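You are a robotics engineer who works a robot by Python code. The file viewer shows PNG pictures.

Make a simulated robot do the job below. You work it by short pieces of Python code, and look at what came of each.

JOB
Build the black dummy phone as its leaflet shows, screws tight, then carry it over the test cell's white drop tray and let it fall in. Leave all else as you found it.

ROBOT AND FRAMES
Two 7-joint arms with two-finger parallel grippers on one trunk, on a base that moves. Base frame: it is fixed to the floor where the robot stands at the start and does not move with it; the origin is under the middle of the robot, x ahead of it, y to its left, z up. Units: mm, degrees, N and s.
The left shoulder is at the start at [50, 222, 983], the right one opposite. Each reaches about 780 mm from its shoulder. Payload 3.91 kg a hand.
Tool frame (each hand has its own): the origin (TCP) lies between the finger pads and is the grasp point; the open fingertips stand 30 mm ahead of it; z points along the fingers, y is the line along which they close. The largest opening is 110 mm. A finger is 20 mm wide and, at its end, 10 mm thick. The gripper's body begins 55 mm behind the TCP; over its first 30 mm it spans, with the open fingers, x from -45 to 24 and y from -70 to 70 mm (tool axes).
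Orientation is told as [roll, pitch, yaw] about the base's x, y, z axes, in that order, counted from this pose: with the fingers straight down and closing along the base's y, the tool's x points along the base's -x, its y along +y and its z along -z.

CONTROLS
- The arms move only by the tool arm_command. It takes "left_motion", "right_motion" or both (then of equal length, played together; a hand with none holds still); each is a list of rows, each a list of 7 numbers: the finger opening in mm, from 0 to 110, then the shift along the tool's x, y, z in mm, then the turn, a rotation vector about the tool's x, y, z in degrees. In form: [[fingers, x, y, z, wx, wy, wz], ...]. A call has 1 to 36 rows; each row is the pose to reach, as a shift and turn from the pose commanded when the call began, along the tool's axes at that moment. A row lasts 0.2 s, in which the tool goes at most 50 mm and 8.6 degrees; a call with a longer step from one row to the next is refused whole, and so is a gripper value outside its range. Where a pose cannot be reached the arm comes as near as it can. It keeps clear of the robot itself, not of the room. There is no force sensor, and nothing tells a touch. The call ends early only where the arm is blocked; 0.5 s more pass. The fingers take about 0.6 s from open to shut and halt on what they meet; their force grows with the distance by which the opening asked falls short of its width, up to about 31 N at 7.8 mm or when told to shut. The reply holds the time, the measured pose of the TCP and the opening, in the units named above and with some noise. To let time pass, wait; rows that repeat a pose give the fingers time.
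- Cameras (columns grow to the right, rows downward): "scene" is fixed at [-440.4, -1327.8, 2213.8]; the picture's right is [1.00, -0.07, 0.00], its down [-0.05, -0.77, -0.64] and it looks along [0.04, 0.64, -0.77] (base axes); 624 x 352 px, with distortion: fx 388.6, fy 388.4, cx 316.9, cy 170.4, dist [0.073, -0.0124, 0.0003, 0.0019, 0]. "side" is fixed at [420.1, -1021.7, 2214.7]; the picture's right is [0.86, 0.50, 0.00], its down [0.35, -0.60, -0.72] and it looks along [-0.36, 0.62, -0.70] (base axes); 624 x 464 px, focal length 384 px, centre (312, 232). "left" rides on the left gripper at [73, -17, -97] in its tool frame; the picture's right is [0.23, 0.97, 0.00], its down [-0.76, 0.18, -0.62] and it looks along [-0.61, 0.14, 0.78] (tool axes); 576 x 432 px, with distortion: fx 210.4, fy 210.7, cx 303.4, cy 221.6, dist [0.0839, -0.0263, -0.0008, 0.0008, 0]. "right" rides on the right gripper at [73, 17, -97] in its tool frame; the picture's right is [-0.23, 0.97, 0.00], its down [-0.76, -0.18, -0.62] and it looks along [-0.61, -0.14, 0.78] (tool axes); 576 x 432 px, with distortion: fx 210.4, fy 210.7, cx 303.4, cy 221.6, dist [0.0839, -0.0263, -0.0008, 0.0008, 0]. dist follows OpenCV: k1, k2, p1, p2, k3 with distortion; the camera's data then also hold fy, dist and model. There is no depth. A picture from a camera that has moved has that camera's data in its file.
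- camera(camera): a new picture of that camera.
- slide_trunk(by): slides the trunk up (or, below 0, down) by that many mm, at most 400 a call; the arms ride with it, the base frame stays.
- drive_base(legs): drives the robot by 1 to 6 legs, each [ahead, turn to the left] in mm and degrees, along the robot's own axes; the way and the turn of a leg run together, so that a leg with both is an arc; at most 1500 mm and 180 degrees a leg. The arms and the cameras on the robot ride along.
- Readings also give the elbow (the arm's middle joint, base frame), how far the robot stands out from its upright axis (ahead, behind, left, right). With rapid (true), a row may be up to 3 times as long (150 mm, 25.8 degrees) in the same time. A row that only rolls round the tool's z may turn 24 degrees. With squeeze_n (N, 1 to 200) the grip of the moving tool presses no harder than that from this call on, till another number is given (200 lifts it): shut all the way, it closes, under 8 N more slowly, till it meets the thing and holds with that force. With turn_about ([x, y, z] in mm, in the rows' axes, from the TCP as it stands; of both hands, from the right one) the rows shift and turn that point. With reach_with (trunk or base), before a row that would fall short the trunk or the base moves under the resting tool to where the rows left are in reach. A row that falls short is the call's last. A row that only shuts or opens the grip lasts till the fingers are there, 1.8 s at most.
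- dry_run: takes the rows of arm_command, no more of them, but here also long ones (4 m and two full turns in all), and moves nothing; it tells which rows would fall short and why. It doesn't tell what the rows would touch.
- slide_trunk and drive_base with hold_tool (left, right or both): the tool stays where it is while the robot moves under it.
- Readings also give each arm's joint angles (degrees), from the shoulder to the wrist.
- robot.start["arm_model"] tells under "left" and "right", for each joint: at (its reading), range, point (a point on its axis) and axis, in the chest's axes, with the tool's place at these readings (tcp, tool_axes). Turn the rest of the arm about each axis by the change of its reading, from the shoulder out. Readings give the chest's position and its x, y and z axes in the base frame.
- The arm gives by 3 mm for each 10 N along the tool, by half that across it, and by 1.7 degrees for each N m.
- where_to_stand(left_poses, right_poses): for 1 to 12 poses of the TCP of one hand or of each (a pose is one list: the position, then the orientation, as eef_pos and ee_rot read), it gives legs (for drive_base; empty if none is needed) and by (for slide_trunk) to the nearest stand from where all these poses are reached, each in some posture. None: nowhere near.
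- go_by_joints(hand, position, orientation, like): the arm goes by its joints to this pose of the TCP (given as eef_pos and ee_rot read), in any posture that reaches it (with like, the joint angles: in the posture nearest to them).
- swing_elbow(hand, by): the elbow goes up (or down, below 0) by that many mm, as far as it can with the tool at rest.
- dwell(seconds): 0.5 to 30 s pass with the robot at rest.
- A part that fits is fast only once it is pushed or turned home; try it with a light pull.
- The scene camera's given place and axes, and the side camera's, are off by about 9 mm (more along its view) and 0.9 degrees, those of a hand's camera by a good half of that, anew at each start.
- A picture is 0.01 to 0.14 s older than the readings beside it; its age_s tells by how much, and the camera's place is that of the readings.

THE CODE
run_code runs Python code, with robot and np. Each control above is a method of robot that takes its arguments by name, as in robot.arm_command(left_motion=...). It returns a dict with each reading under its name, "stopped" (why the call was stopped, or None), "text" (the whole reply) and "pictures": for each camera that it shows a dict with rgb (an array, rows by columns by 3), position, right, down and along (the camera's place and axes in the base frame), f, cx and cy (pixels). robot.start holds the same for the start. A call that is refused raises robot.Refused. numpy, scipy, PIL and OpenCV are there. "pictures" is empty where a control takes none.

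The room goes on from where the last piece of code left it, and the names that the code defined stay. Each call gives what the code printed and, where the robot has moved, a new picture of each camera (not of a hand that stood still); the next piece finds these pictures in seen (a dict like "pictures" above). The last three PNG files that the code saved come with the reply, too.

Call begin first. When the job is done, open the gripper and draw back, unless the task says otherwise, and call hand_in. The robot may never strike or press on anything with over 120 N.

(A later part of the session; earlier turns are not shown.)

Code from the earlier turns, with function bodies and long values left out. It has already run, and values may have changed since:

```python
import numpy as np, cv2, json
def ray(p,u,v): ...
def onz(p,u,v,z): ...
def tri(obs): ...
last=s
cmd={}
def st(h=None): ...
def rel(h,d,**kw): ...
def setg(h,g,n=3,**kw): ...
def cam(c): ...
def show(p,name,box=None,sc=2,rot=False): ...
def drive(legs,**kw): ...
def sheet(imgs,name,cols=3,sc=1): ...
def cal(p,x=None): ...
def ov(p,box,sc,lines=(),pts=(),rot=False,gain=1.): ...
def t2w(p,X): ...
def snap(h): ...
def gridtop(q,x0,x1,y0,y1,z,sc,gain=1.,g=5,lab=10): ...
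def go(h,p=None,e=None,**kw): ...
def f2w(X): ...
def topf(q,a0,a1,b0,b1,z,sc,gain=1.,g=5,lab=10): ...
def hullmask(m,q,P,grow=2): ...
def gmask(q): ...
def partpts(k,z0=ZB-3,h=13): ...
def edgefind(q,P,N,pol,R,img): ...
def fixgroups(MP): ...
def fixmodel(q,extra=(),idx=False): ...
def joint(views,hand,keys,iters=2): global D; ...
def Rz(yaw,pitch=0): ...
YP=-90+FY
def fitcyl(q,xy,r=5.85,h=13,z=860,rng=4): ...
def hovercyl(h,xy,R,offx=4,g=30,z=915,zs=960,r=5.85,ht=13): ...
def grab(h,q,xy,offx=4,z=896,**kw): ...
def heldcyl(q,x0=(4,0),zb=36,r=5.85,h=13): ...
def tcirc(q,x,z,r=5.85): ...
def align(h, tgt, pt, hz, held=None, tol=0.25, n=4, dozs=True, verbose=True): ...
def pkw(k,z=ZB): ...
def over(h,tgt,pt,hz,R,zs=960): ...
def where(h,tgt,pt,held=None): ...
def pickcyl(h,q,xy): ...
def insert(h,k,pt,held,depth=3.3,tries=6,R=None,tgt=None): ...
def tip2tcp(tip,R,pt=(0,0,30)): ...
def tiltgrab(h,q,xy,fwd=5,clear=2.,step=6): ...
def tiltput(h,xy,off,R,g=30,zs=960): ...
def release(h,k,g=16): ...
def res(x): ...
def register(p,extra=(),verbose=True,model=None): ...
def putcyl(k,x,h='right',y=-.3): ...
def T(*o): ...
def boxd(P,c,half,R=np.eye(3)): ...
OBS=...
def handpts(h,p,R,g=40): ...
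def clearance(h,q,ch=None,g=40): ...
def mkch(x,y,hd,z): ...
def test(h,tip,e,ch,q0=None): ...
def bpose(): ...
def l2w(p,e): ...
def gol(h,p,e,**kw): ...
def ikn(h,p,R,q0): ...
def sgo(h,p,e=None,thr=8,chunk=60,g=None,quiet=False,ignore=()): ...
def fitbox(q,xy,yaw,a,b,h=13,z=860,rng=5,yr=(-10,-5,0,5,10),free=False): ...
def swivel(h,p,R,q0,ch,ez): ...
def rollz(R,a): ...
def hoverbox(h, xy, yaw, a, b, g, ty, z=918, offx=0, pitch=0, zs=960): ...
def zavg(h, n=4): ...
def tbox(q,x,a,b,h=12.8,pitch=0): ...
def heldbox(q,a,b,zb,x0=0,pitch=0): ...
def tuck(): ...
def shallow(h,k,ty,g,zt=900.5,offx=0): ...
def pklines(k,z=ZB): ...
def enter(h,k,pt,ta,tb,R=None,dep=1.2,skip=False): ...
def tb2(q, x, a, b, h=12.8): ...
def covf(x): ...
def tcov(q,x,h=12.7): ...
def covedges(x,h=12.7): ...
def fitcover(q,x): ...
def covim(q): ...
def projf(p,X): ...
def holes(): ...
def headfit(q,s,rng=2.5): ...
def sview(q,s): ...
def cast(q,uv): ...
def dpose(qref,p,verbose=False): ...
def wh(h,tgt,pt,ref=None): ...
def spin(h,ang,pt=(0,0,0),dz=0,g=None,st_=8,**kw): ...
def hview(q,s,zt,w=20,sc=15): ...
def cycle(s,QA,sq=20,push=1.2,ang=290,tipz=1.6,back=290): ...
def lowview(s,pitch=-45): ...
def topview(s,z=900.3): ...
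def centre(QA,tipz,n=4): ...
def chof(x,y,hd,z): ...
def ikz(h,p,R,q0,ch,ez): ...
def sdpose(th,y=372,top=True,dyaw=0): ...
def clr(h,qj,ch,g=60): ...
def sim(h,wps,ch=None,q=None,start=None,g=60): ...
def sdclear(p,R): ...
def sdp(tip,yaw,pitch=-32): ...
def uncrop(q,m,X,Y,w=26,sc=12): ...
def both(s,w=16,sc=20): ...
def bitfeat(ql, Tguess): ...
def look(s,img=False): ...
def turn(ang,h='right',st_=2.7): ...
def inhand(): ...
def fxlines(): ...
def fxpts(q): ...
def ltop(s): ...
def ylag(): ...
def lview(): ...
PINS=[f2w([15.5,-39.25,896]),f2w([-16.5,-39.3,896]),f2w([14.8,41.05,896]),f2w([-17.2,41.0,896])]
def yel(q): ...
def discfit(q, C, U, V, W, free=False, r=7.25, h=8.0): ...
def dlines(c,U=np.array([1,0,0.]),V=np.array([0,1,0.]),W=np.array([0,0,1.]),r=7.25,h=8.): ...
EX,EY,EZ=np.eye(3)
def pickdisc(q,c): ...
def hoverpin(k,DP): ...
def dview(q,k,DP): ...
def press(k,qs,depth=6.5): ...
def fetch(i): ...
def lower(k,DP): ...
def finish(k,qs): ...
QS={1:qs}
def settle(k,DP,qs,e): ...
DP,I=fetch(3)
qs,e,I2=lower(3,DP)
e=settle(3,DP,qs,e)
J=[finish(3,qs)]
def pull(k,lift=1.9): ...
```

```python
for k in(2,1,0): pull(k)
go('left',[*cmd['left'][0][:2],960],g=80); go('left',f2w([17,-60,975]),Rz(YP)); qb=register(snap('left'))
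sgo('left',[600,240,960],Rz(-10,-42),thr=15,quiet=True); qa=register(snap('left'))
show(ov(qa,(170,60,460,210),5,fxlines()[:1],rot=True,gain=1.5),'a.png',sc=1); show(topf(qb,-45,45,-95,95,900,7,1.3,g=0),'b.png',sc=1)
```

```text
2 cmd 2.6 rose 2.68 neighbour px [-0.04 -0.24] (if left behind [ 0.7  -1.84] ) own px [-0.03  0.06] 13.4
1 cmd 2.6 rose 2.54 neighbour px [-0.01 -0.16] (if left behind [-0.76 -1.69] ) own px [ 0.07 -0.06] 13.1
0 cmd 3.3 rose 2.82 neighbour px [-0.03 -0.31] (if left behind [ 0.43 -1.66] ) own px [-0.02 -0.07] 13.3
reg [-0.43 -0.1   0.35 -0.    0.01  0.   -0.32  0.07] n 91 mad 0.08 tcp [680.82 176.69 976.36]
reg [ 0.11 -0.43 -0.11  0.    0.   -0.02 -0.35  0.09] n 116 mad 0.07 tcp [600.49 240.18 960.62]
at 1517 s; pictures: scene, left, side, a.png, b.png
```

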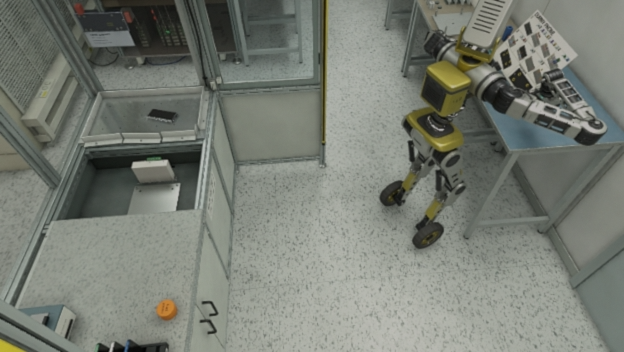

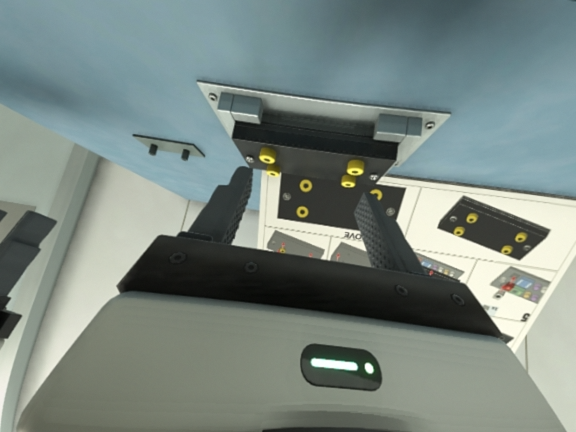

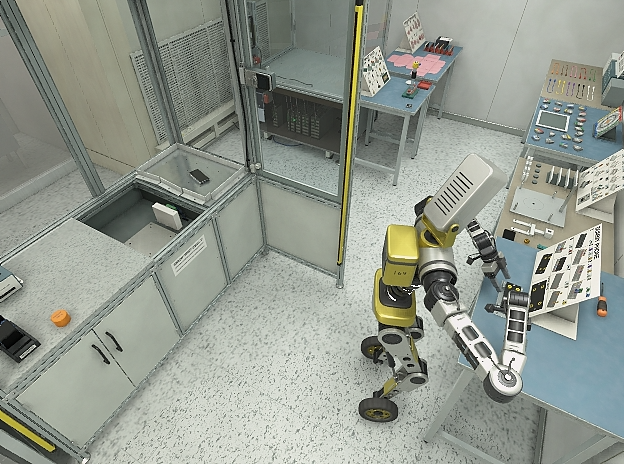

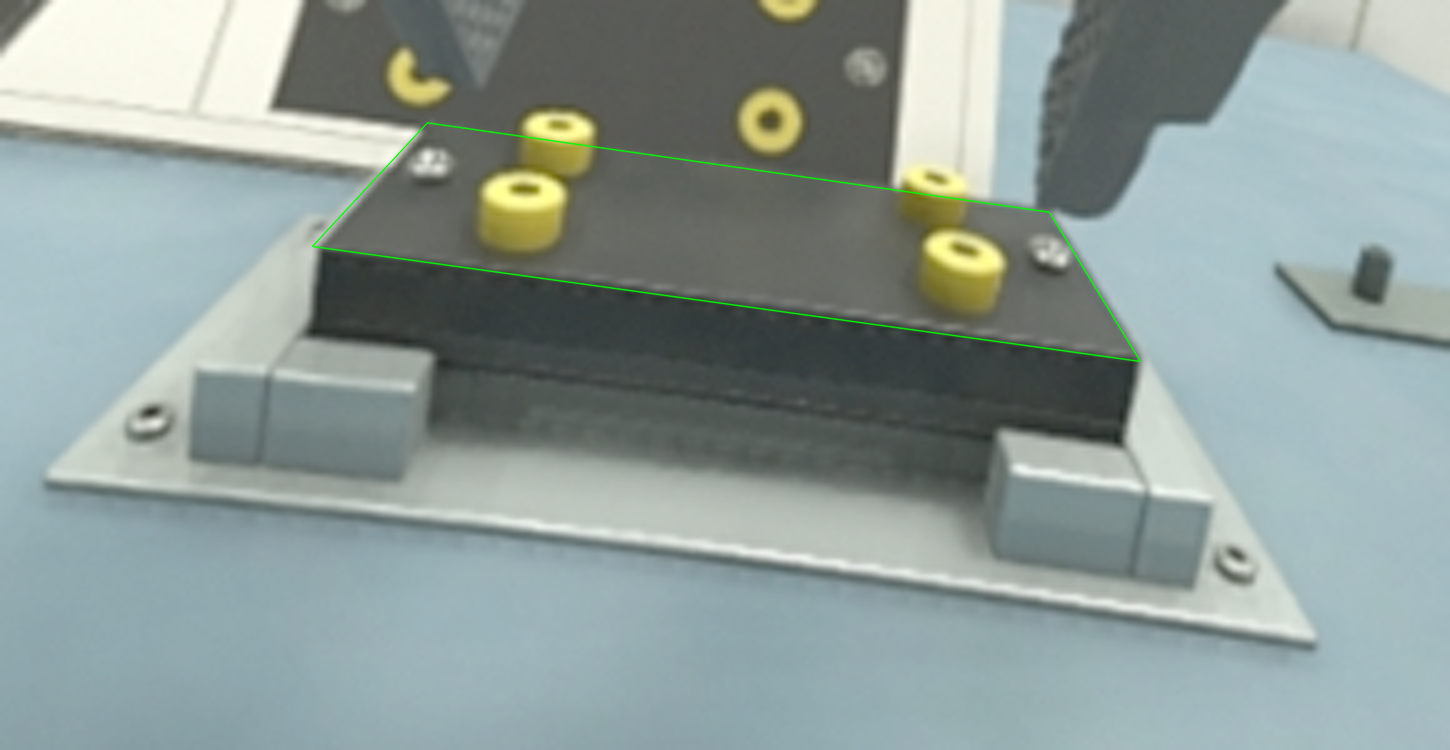

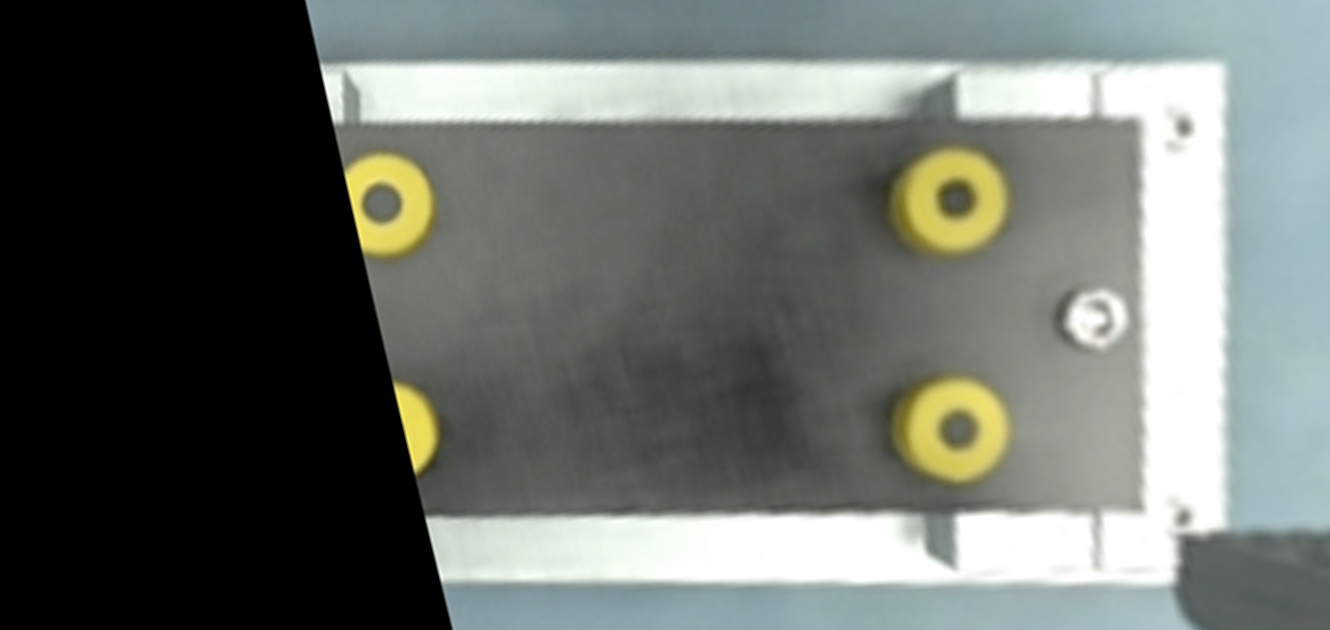

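```python
sgo('left',[570,330,1020],Rz(-10,-25),thr=15,quiet=True); P,R=l2w([400,200,1100],[0,-20,-20]); sgo('left',P,R,thr=15)
sgo('right',[670,120,990],Rz(-50,0),thr=15,g=80,quiet=True); sgo('right',f2w([-0.5,0,965]),Rz(YP),thr=15)
q=register(snap('right')); e=f2w([-0.5,0.3,925])-q['tcp'][0]; rel('right',e,step=10)
q=register(snap('right')); e=f2w([-0.5,0.3,909])-q['tcp'][0]; rel('right',e*[.8,.8,1],step=5); q=register(snap('right'))
setg('right',0,2,squeeze_n=200); print(last['right_opening'])
rel('right',[0,0,8],step=2); rel('right',[0,0,60],step=10); st('right')
```

```text
[ 575.24  366.01 1099.88] [  77.9   54.9  -53.7  124.1   84.5 -101.7   43.8] [(235, 'hand', 'table'), (240, 'hand', 'panel'), (247, 'hand', 'gus2')] [ 317.56  536.   1150.08]
[662.83 235.59 965.03] [  78.1    4.6  -79.7   81.8 -103.    97.4    7.9] [(58, 'hand', 'panel'), (84, 'hand', 'gus2'), (104, 'hand', 'table')] [ 684.49  -49.65 1122.37]
reg [ 0.68  0.04  0.41  0.   -0.02 -0.01 -0.39  0.06] n 101 mad 0.06 tcp [662.08 235.14 965.83]
reg [ 0.36 -0.4   0.17 -0.01 -0.01 -0.02 -0.37  0.09] n 83 mad 0.1 tcp [663.78 237.23 924.54]
reg [-0.39 -0.14  0.04 -0.    0.01 -0.01 -0.32  0.08] n 50 mad 0.11 tcp [663.07 235.83 908.98]
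57.6
right pos [664.  235.7 976.3] rot [ -0.2   0.  -89.8] open 57.6 cmd [663.3  235.64 976.65] J [  79.4    4.7  -79.4   81.8 -101.7   98.1    8. ] elb [ 685.4  -48.4 1132.5]
at 1535 s; pictures: scene, right, left, side
```

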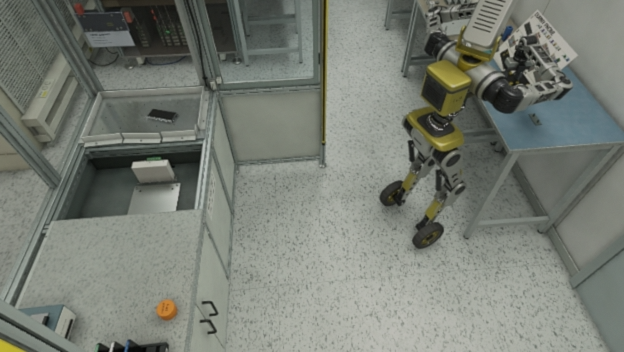

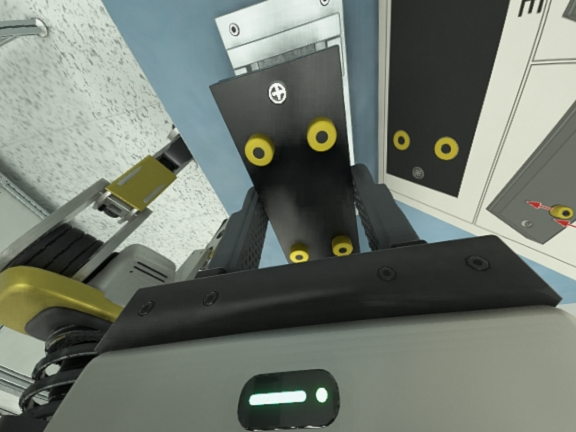

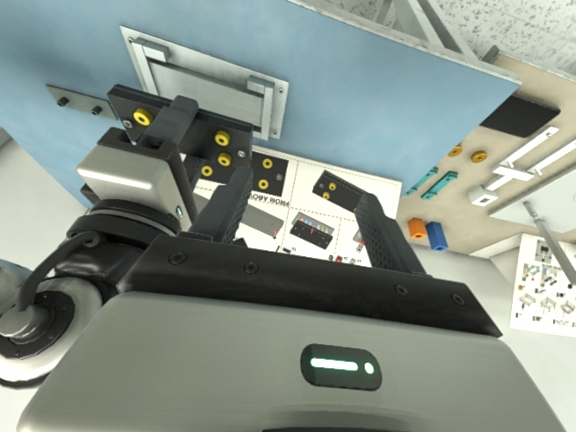

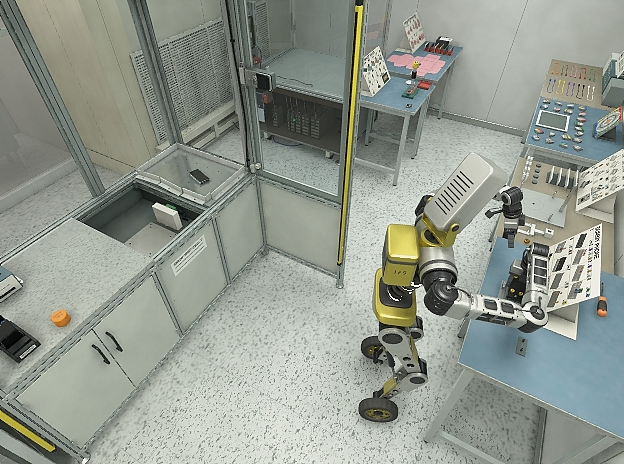

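```python
rel('right',[-20,-20,60],step=15); P,R=l2w([410,-130,1060],[0,0,-10]); sgo('right',P,R,thr=15)
print(last['stands out'])
drive([[-300,0]]); x,y,hd=bpose(); drive([[0,170-hd]]); st('right'); st('left'); print(last['stands out'])
P,R=l2w([430,200,1150],[0,-40,-15]); go('left',P,R)
pl=snap('left'); show(pl,'a.png',sc=2.4,rot=True)
```

```text
[ 711.6    66.22 1060.21] [  90.7   37.6  -77.5  107.1  -85.8  102.  -100.2] [(115, 'hand', 'panel'), (146, 'hand', 'gus2'), (147, 'wrist', 'panel')] [ 705.09 -216.14 1188.73]
[460.0, 293.0, 527.0, 452.0]
None [] [9.0, -88.4, 23.0] [8.6, -88.9, 1180.8]
None [] [6.9, -90.4, 169.0] [8.7, -88.8, 1180.8]
right pos [-370.8  118.6 1061.2] rot [  0.1   0.  159. ] open 57.6 cmd [-370.8  118.6 1061.2] J [  90.7   37.6  -77.5  107.1  -85.7  102.  -100. ] elb [-209.9  351.5 1189.9]
left pos [-425.5 -206.2 1098.8] rot [ -0.2 -19.8 148.5] open 79.3 cmd [-425.5 -206.2 1098.8] J [  77.4   55.3  -54.   124.5   84.1 -101.1   43.7] elb [-305.5 -492.2 1154.9]
[460.0, 293.0, 527.0, 452.0]
at 1564 s; pictures: scene, right, left, side, a.png
```

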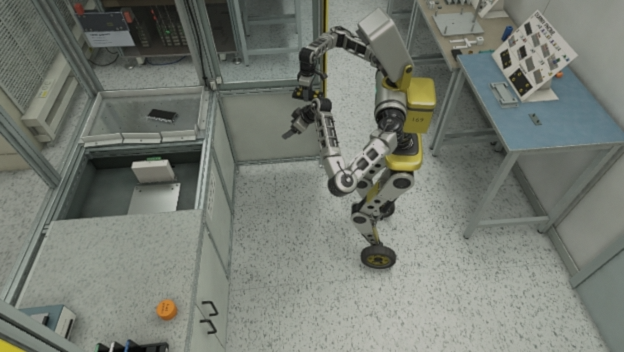

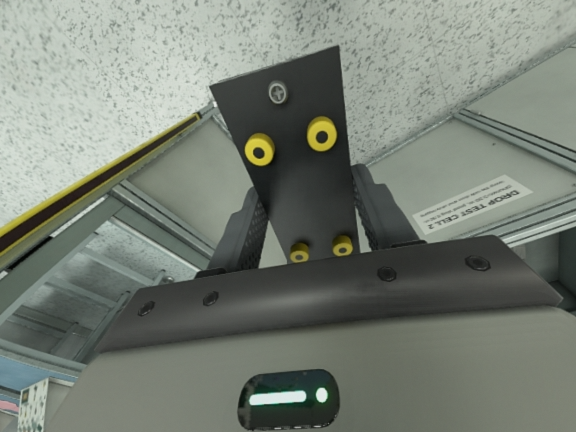

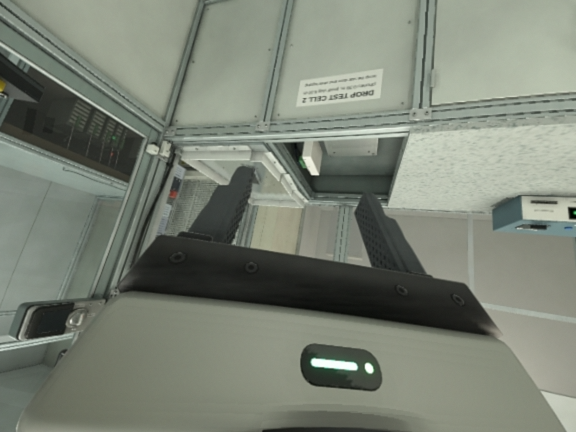

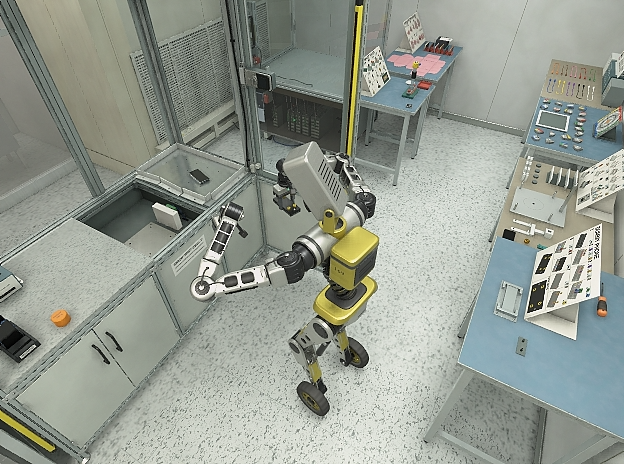

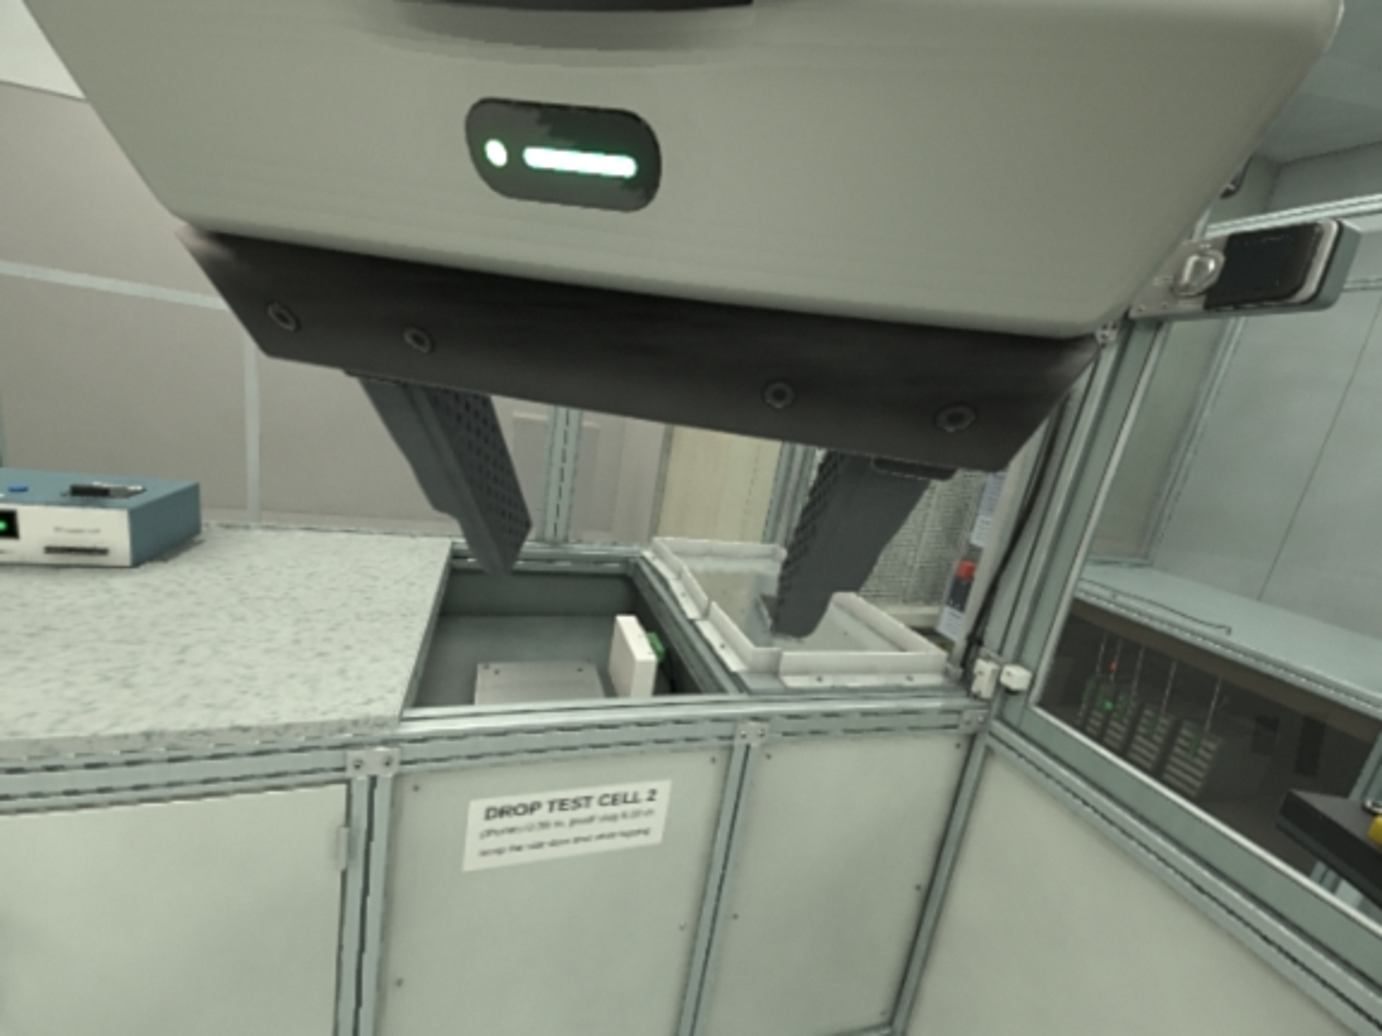

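```python
OBS['cab']=(np.array([-1190.,-220,420]),np.array([300.,840,440]),np.eye(3))
P,R=l2w([400,200,1100],[0,-30,-10]); go('left',P,R)
drive([[330,0]]); st('right'); st('left')
sgo('left',[-760,-60,900],Rz(175,-35),thr=20); sgo('left',[-800,-30,760],Rz(180,-45),thr=20)
pl=snap('left'); q=cal(pl); show(pl,'a.png',sc=2.4,rot=True)
```

```text
None [] [-319.9, -22.4, 168.9] [-319.4, -25.2, 1182.6]
right pos [-700.5  180.4 1059.7] rot [  0.   -0.1 159.3] open 57.6 cmd [-700.5  180.4 1059.7] J [  90.6   37.6  -77.5  107.1  -85.7  102.  -100.1] elb [-537.   415.3 1187.1]
left pos [-750.6 -147.7 1099.8] rot [ -0.2 -29.8 159.2] open 79.3 cmd [-750.6 -147.7 1099.8] J [ 74.8  58.1 -52.7 132.7  74.1 -98.   56.7] elb [-620.1 -443.2 1152.1]
[-759.82  -59.88  900.63] [ 53.   36.9 -77.2 122.1  24.7 -92.6  82.9] [(126, 'hand', 'cab'), (189, 'wrist', 'cab'), (247, 'upper', 'cab')] [-638.94 -355.86 1037.22]
[-799.97  -30.3   759.79] [ 42.8  24.5 -86.7  92.1  -0.7 -75.2  94.8] [(84, 'hand', 'cab'), (123, 'wrist', 'cab'), (176, 'fore', 'cab')] [-616.16 -301.21  978.75]
at 1582 s; pictures: scene, right, left, side, a.png
```

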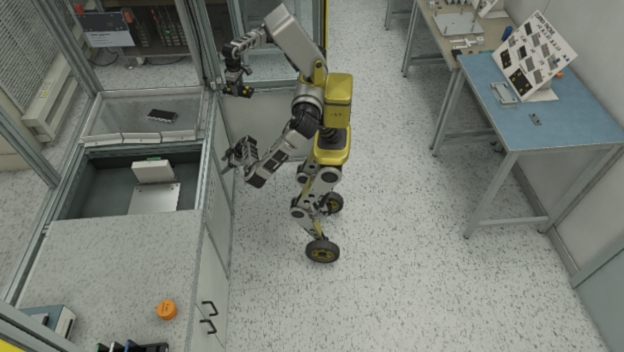

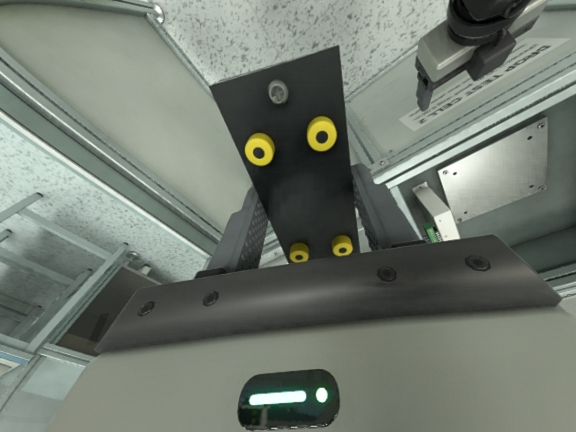

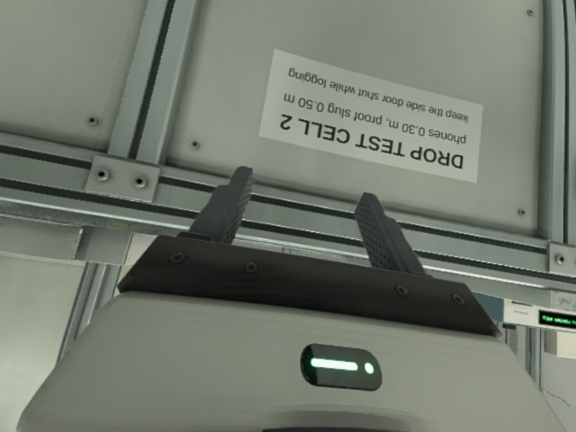

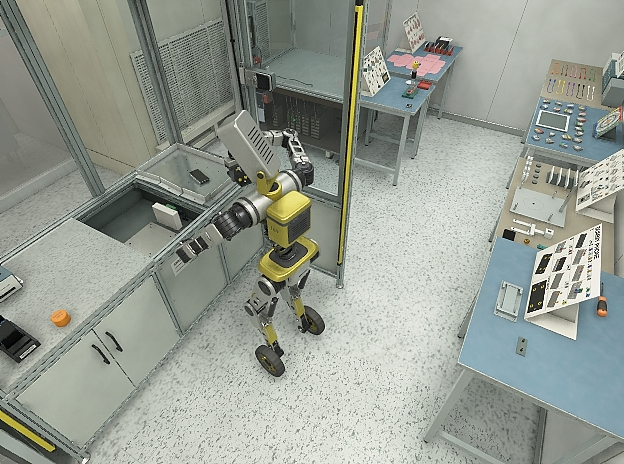

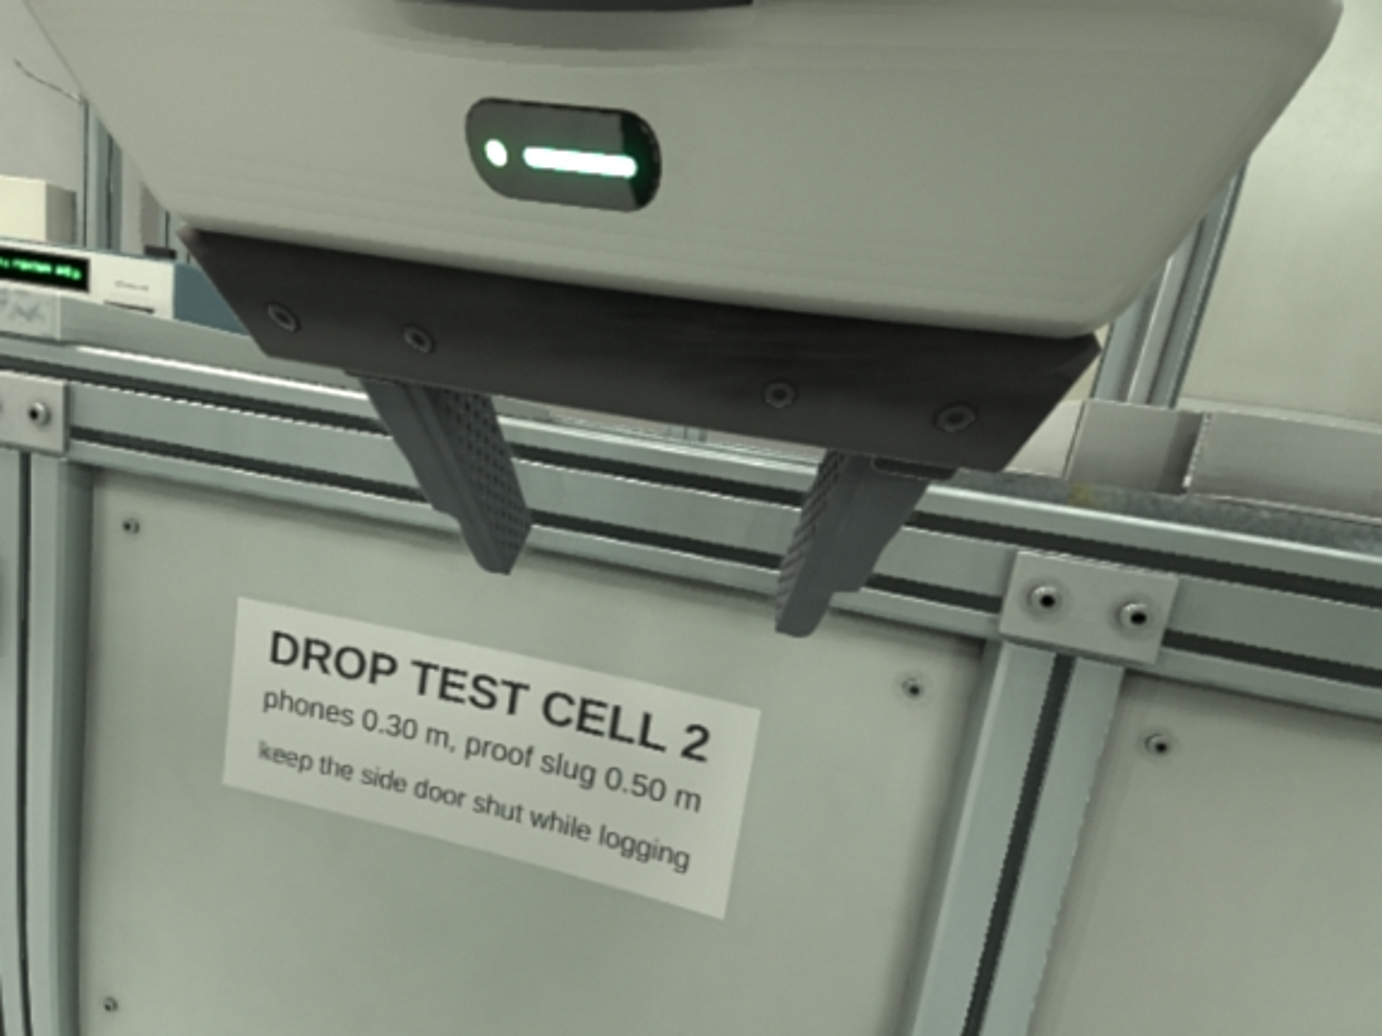

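```python
sgo('left',[-760,-60,920],Rz(175,-35),thr=20,quiet=True); sgo('left',[-850,-60,1100],Rz(150,-35),thr=20,g=110)
A1=cal(snap('left'))
sgo('left',[-900,0,1200],Rz(130,-65),thr=20); A2=cal(snap('left'))
show(A1,'a.png',sc=2.4,rot=True); show(A2,'b.png',sc=2.4,rot=True)
```

```text
[-849.64  -60.57 1100.33] [ 77.4  40.4 -59.1 108.9  63.5 -88.7  41.3] [(235, 'hand', 'cab'), (293, 'upper', 'cab'), (300, 'wrist', 'cab')] [-673.09 -365.99 1138.54]
[-900.03   -0.66 1199.76] [ 76.1  37.5 -51.1 100.   64.7 -58.7  17.2] [(285, 'upper', 'cab'), (293, 'fore', 'cab'), (294, 'hand', 'cab')] [-678.23 -354.46 1132.61]
at 1591 s; pictures: scene, left, side, a.png, b.png
```

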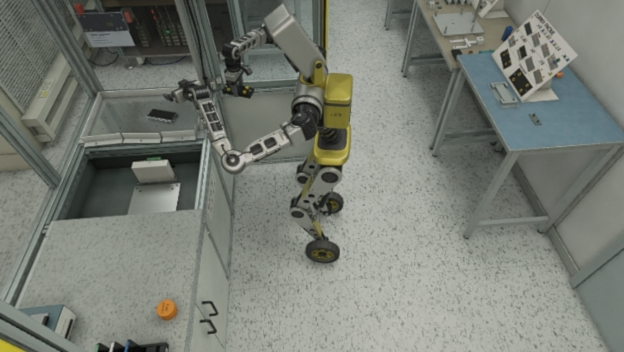

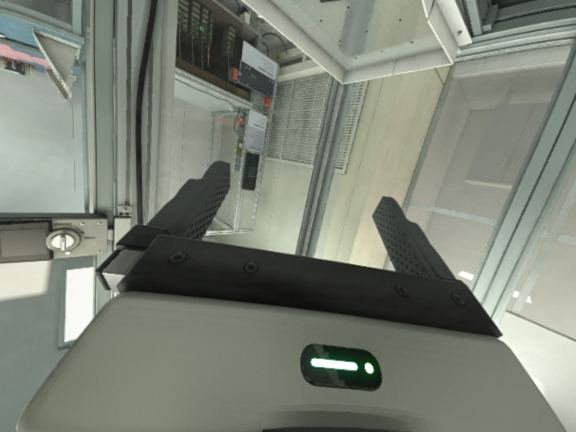

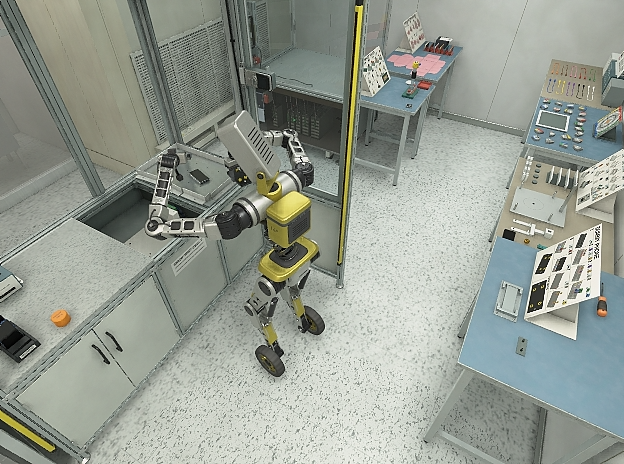

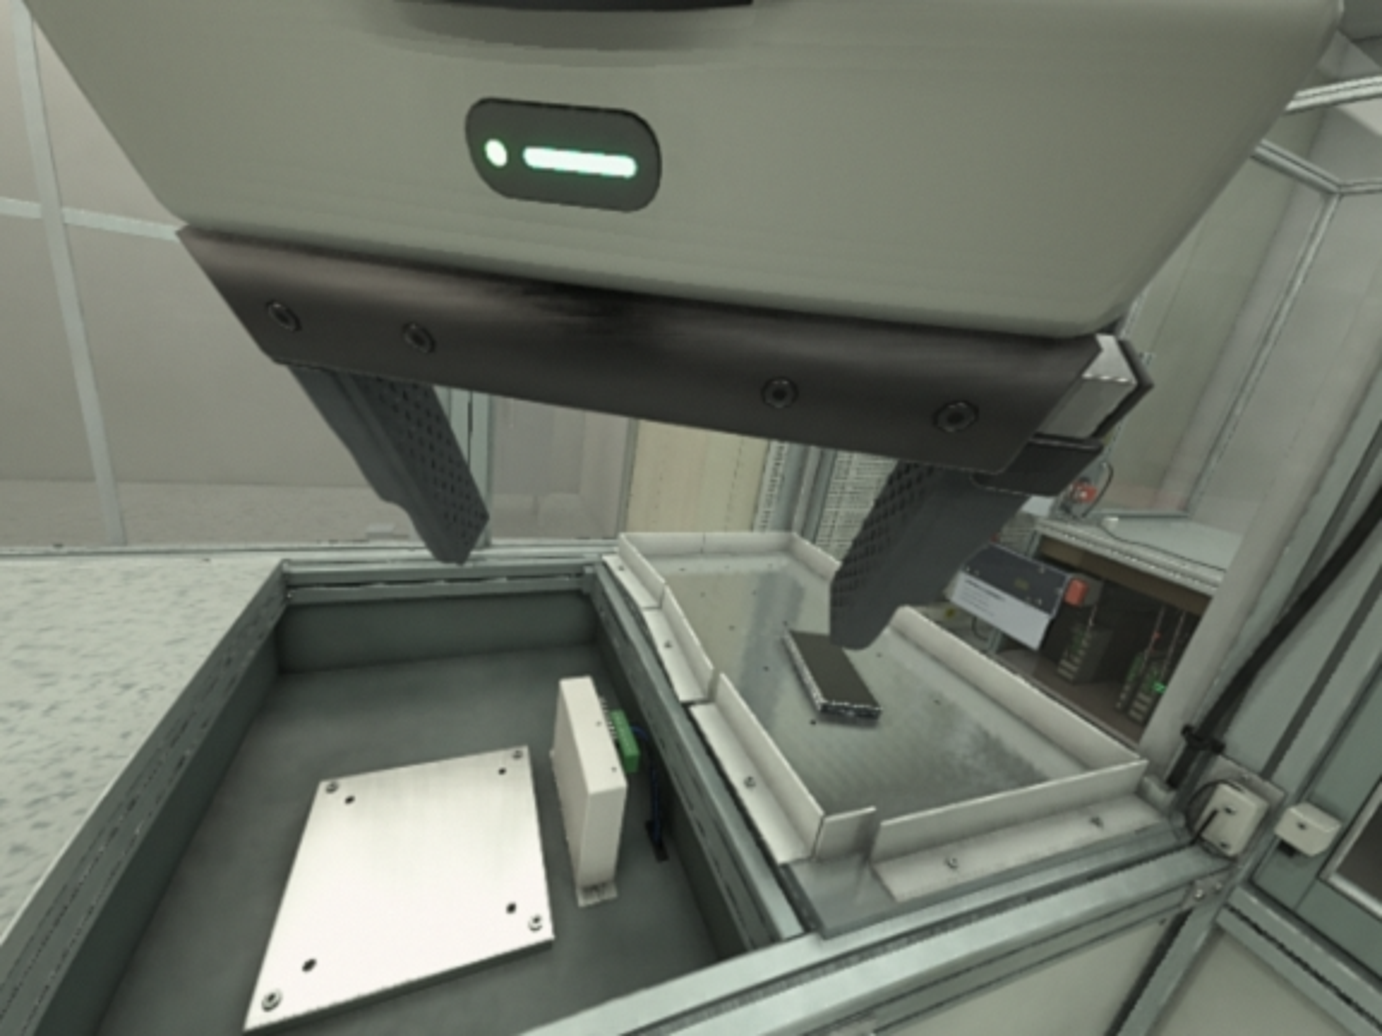

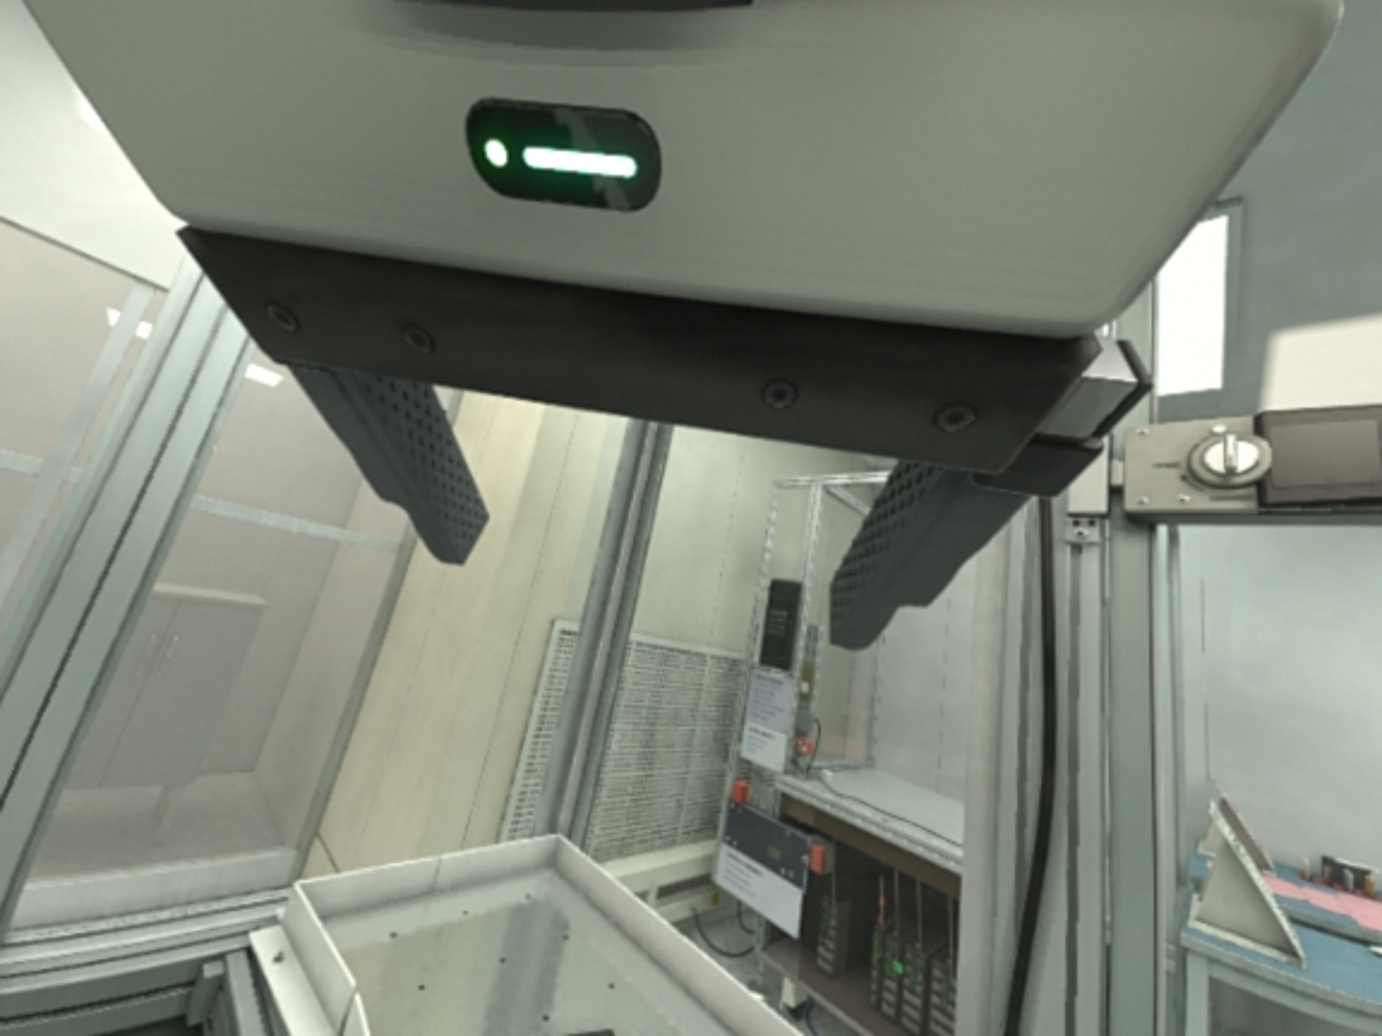

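```python
sgo('left',[-940,80,1080],Rz(140,-18),thr=20); A3=cal(snap('left')); show(A3,'a.png',sc=2.4,rot=True)
U=lambda q,X,Y:(q,576-(X+.5)/2.4-.5,432-(Y+.5)/2.4-.5)
print(tri([U(A1,622,533),U(A2,294,882)]),tri([U(A1,793,532),U(A2,558,836)]))
```

```text
[-940.45   80.75 1080.39] [ 91.2  -2.2 -66.3  36.9  69.1 -87.5   7.4] [(218, 'hand', 'cab'), (280, 'wrist', 'cab'), (326, 'fore', 'cab')] [-694.95 -148.95 1193.68]
(array([-1452.04,   128.46,   854.99]), [2.4, 2.4]) (array([-1456.15,   456.03,   855.61]), [1.9, 1.9])
at 1595 s; pictures: scene, left, side, a.png
```

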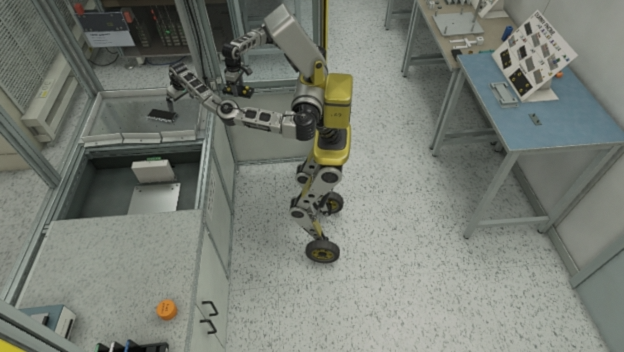

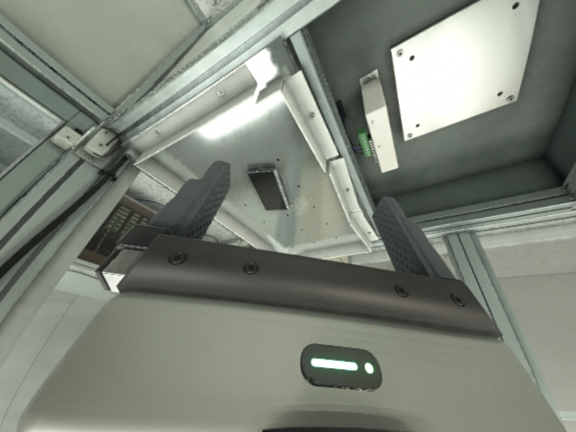

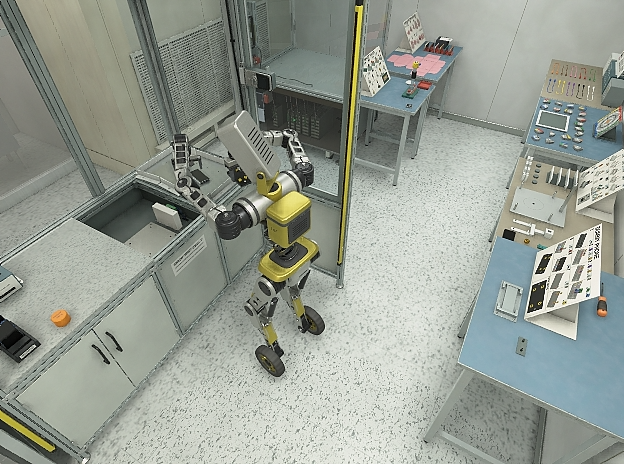

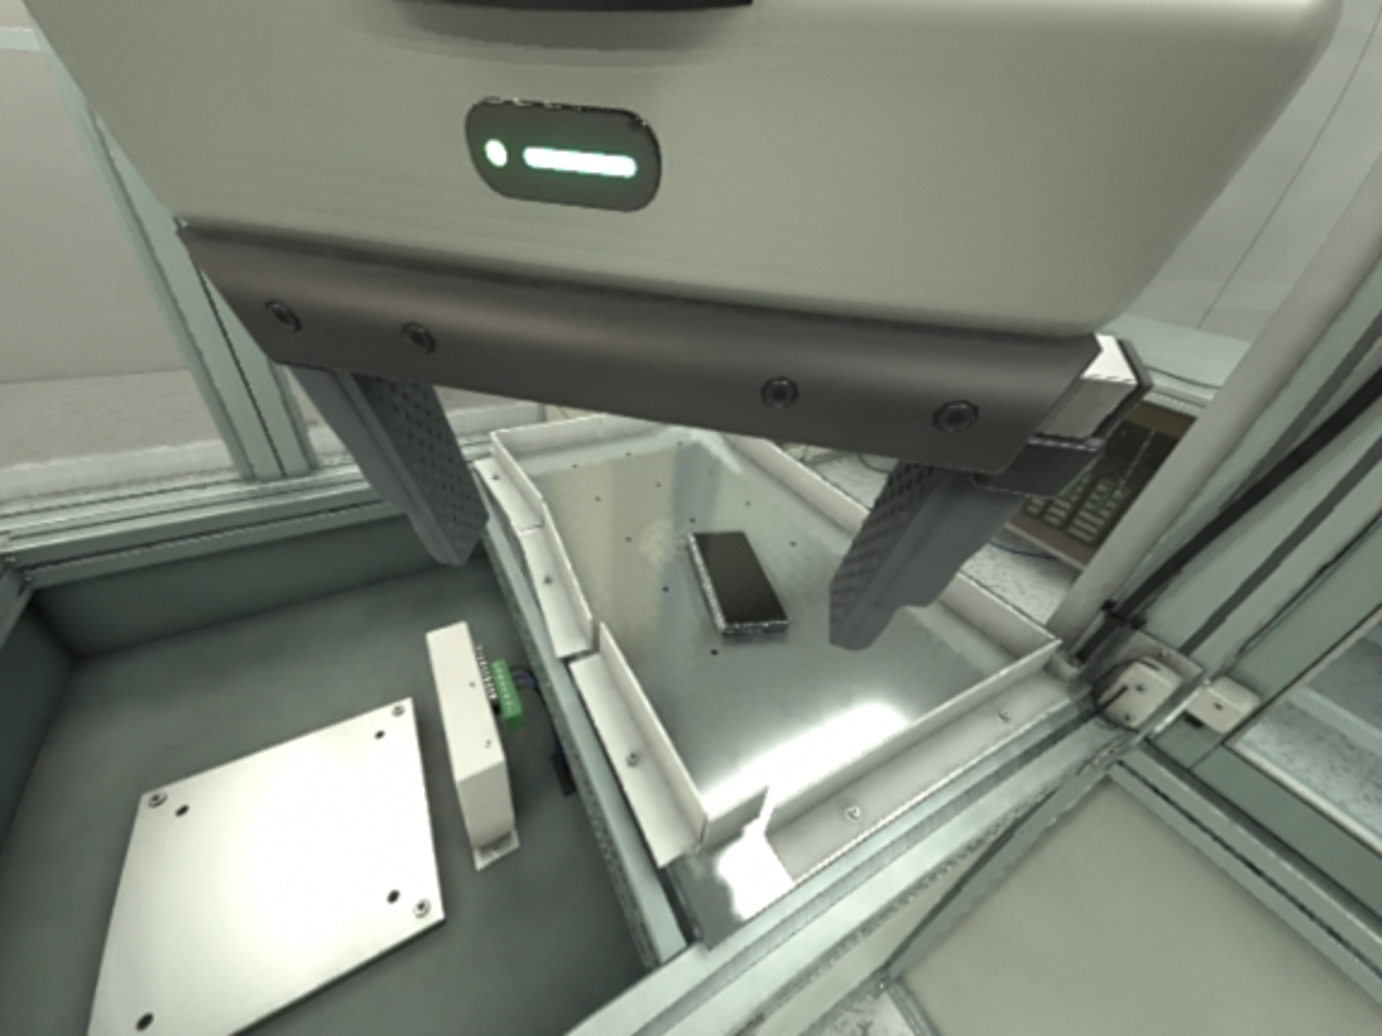

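```python
for n,o in dict(rimFarL=[U(A1,622,533),U(A2,294,882),U(A3,493,433)],rimNearR=[U(A1,1146,762),U(A3,1060,641)],rimNearL=[U(A1,826,818),U(A3,710,821)],hole1=[U(A1,813,722),U(A3,714,653)],hole2=[U(A1,765,668),U(A3,665,589)],hole3=[U(A1,732,627),U(A3,628,539),U(A2,421,987)],phoneC=[U(A1,878,707),U(A3,788,619)],phoneF=[U(A1,787,630),U(A3,691,534)],lock=[U(A2,1230,458),(pl0:=cal(seen['left']) if False else A2,*U(A2,1230,458)[1:])][:1]*1).items():
    if len(o)>1: print(n,*tri(o))
sheet([gridtop(x,-1500,-880,60,560,820,1.3,g=20,lab=100) for x in(A1,A3)],'a.png',2)
sd=cam('side'); show(sd,'b.png',box=(220,40,380,170),sc=6)
o,r=ray(*U(A2,1230,458)); print([(o+r*(y-o[1])/r[1]).round() for y in(480,520,550)])
```

```text
rimFarL [-1494.57   143.54   834.75] [3.2, 3.5, 3.1]
rimNearR [-944.84  496.32  834.89] [0.1, 0.1]
rimNearL [-950.19  146.07  837.48] [0.1, 0.1]
hole1 [-1074.28   236.77   799.43] [0.3, 0.3]
hole2 [-1163.34   235.25   798.62] [0.9, 0.9]
hole3 [-1221.11   199.69   842.81] [21.2, 20.2, 40.2]
phoneC [-1073.85   317.78   807.98] [0.9, 0.9]
phoneF [-1214.33   295.64   814.19] [0.4, 0.4]
[array([-794.,  480., 1391.]), array([-794.,  520., 1406.]), array([-794.,  550., 1418.])]
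at 1595 s; pictures: a.png, b.png
```

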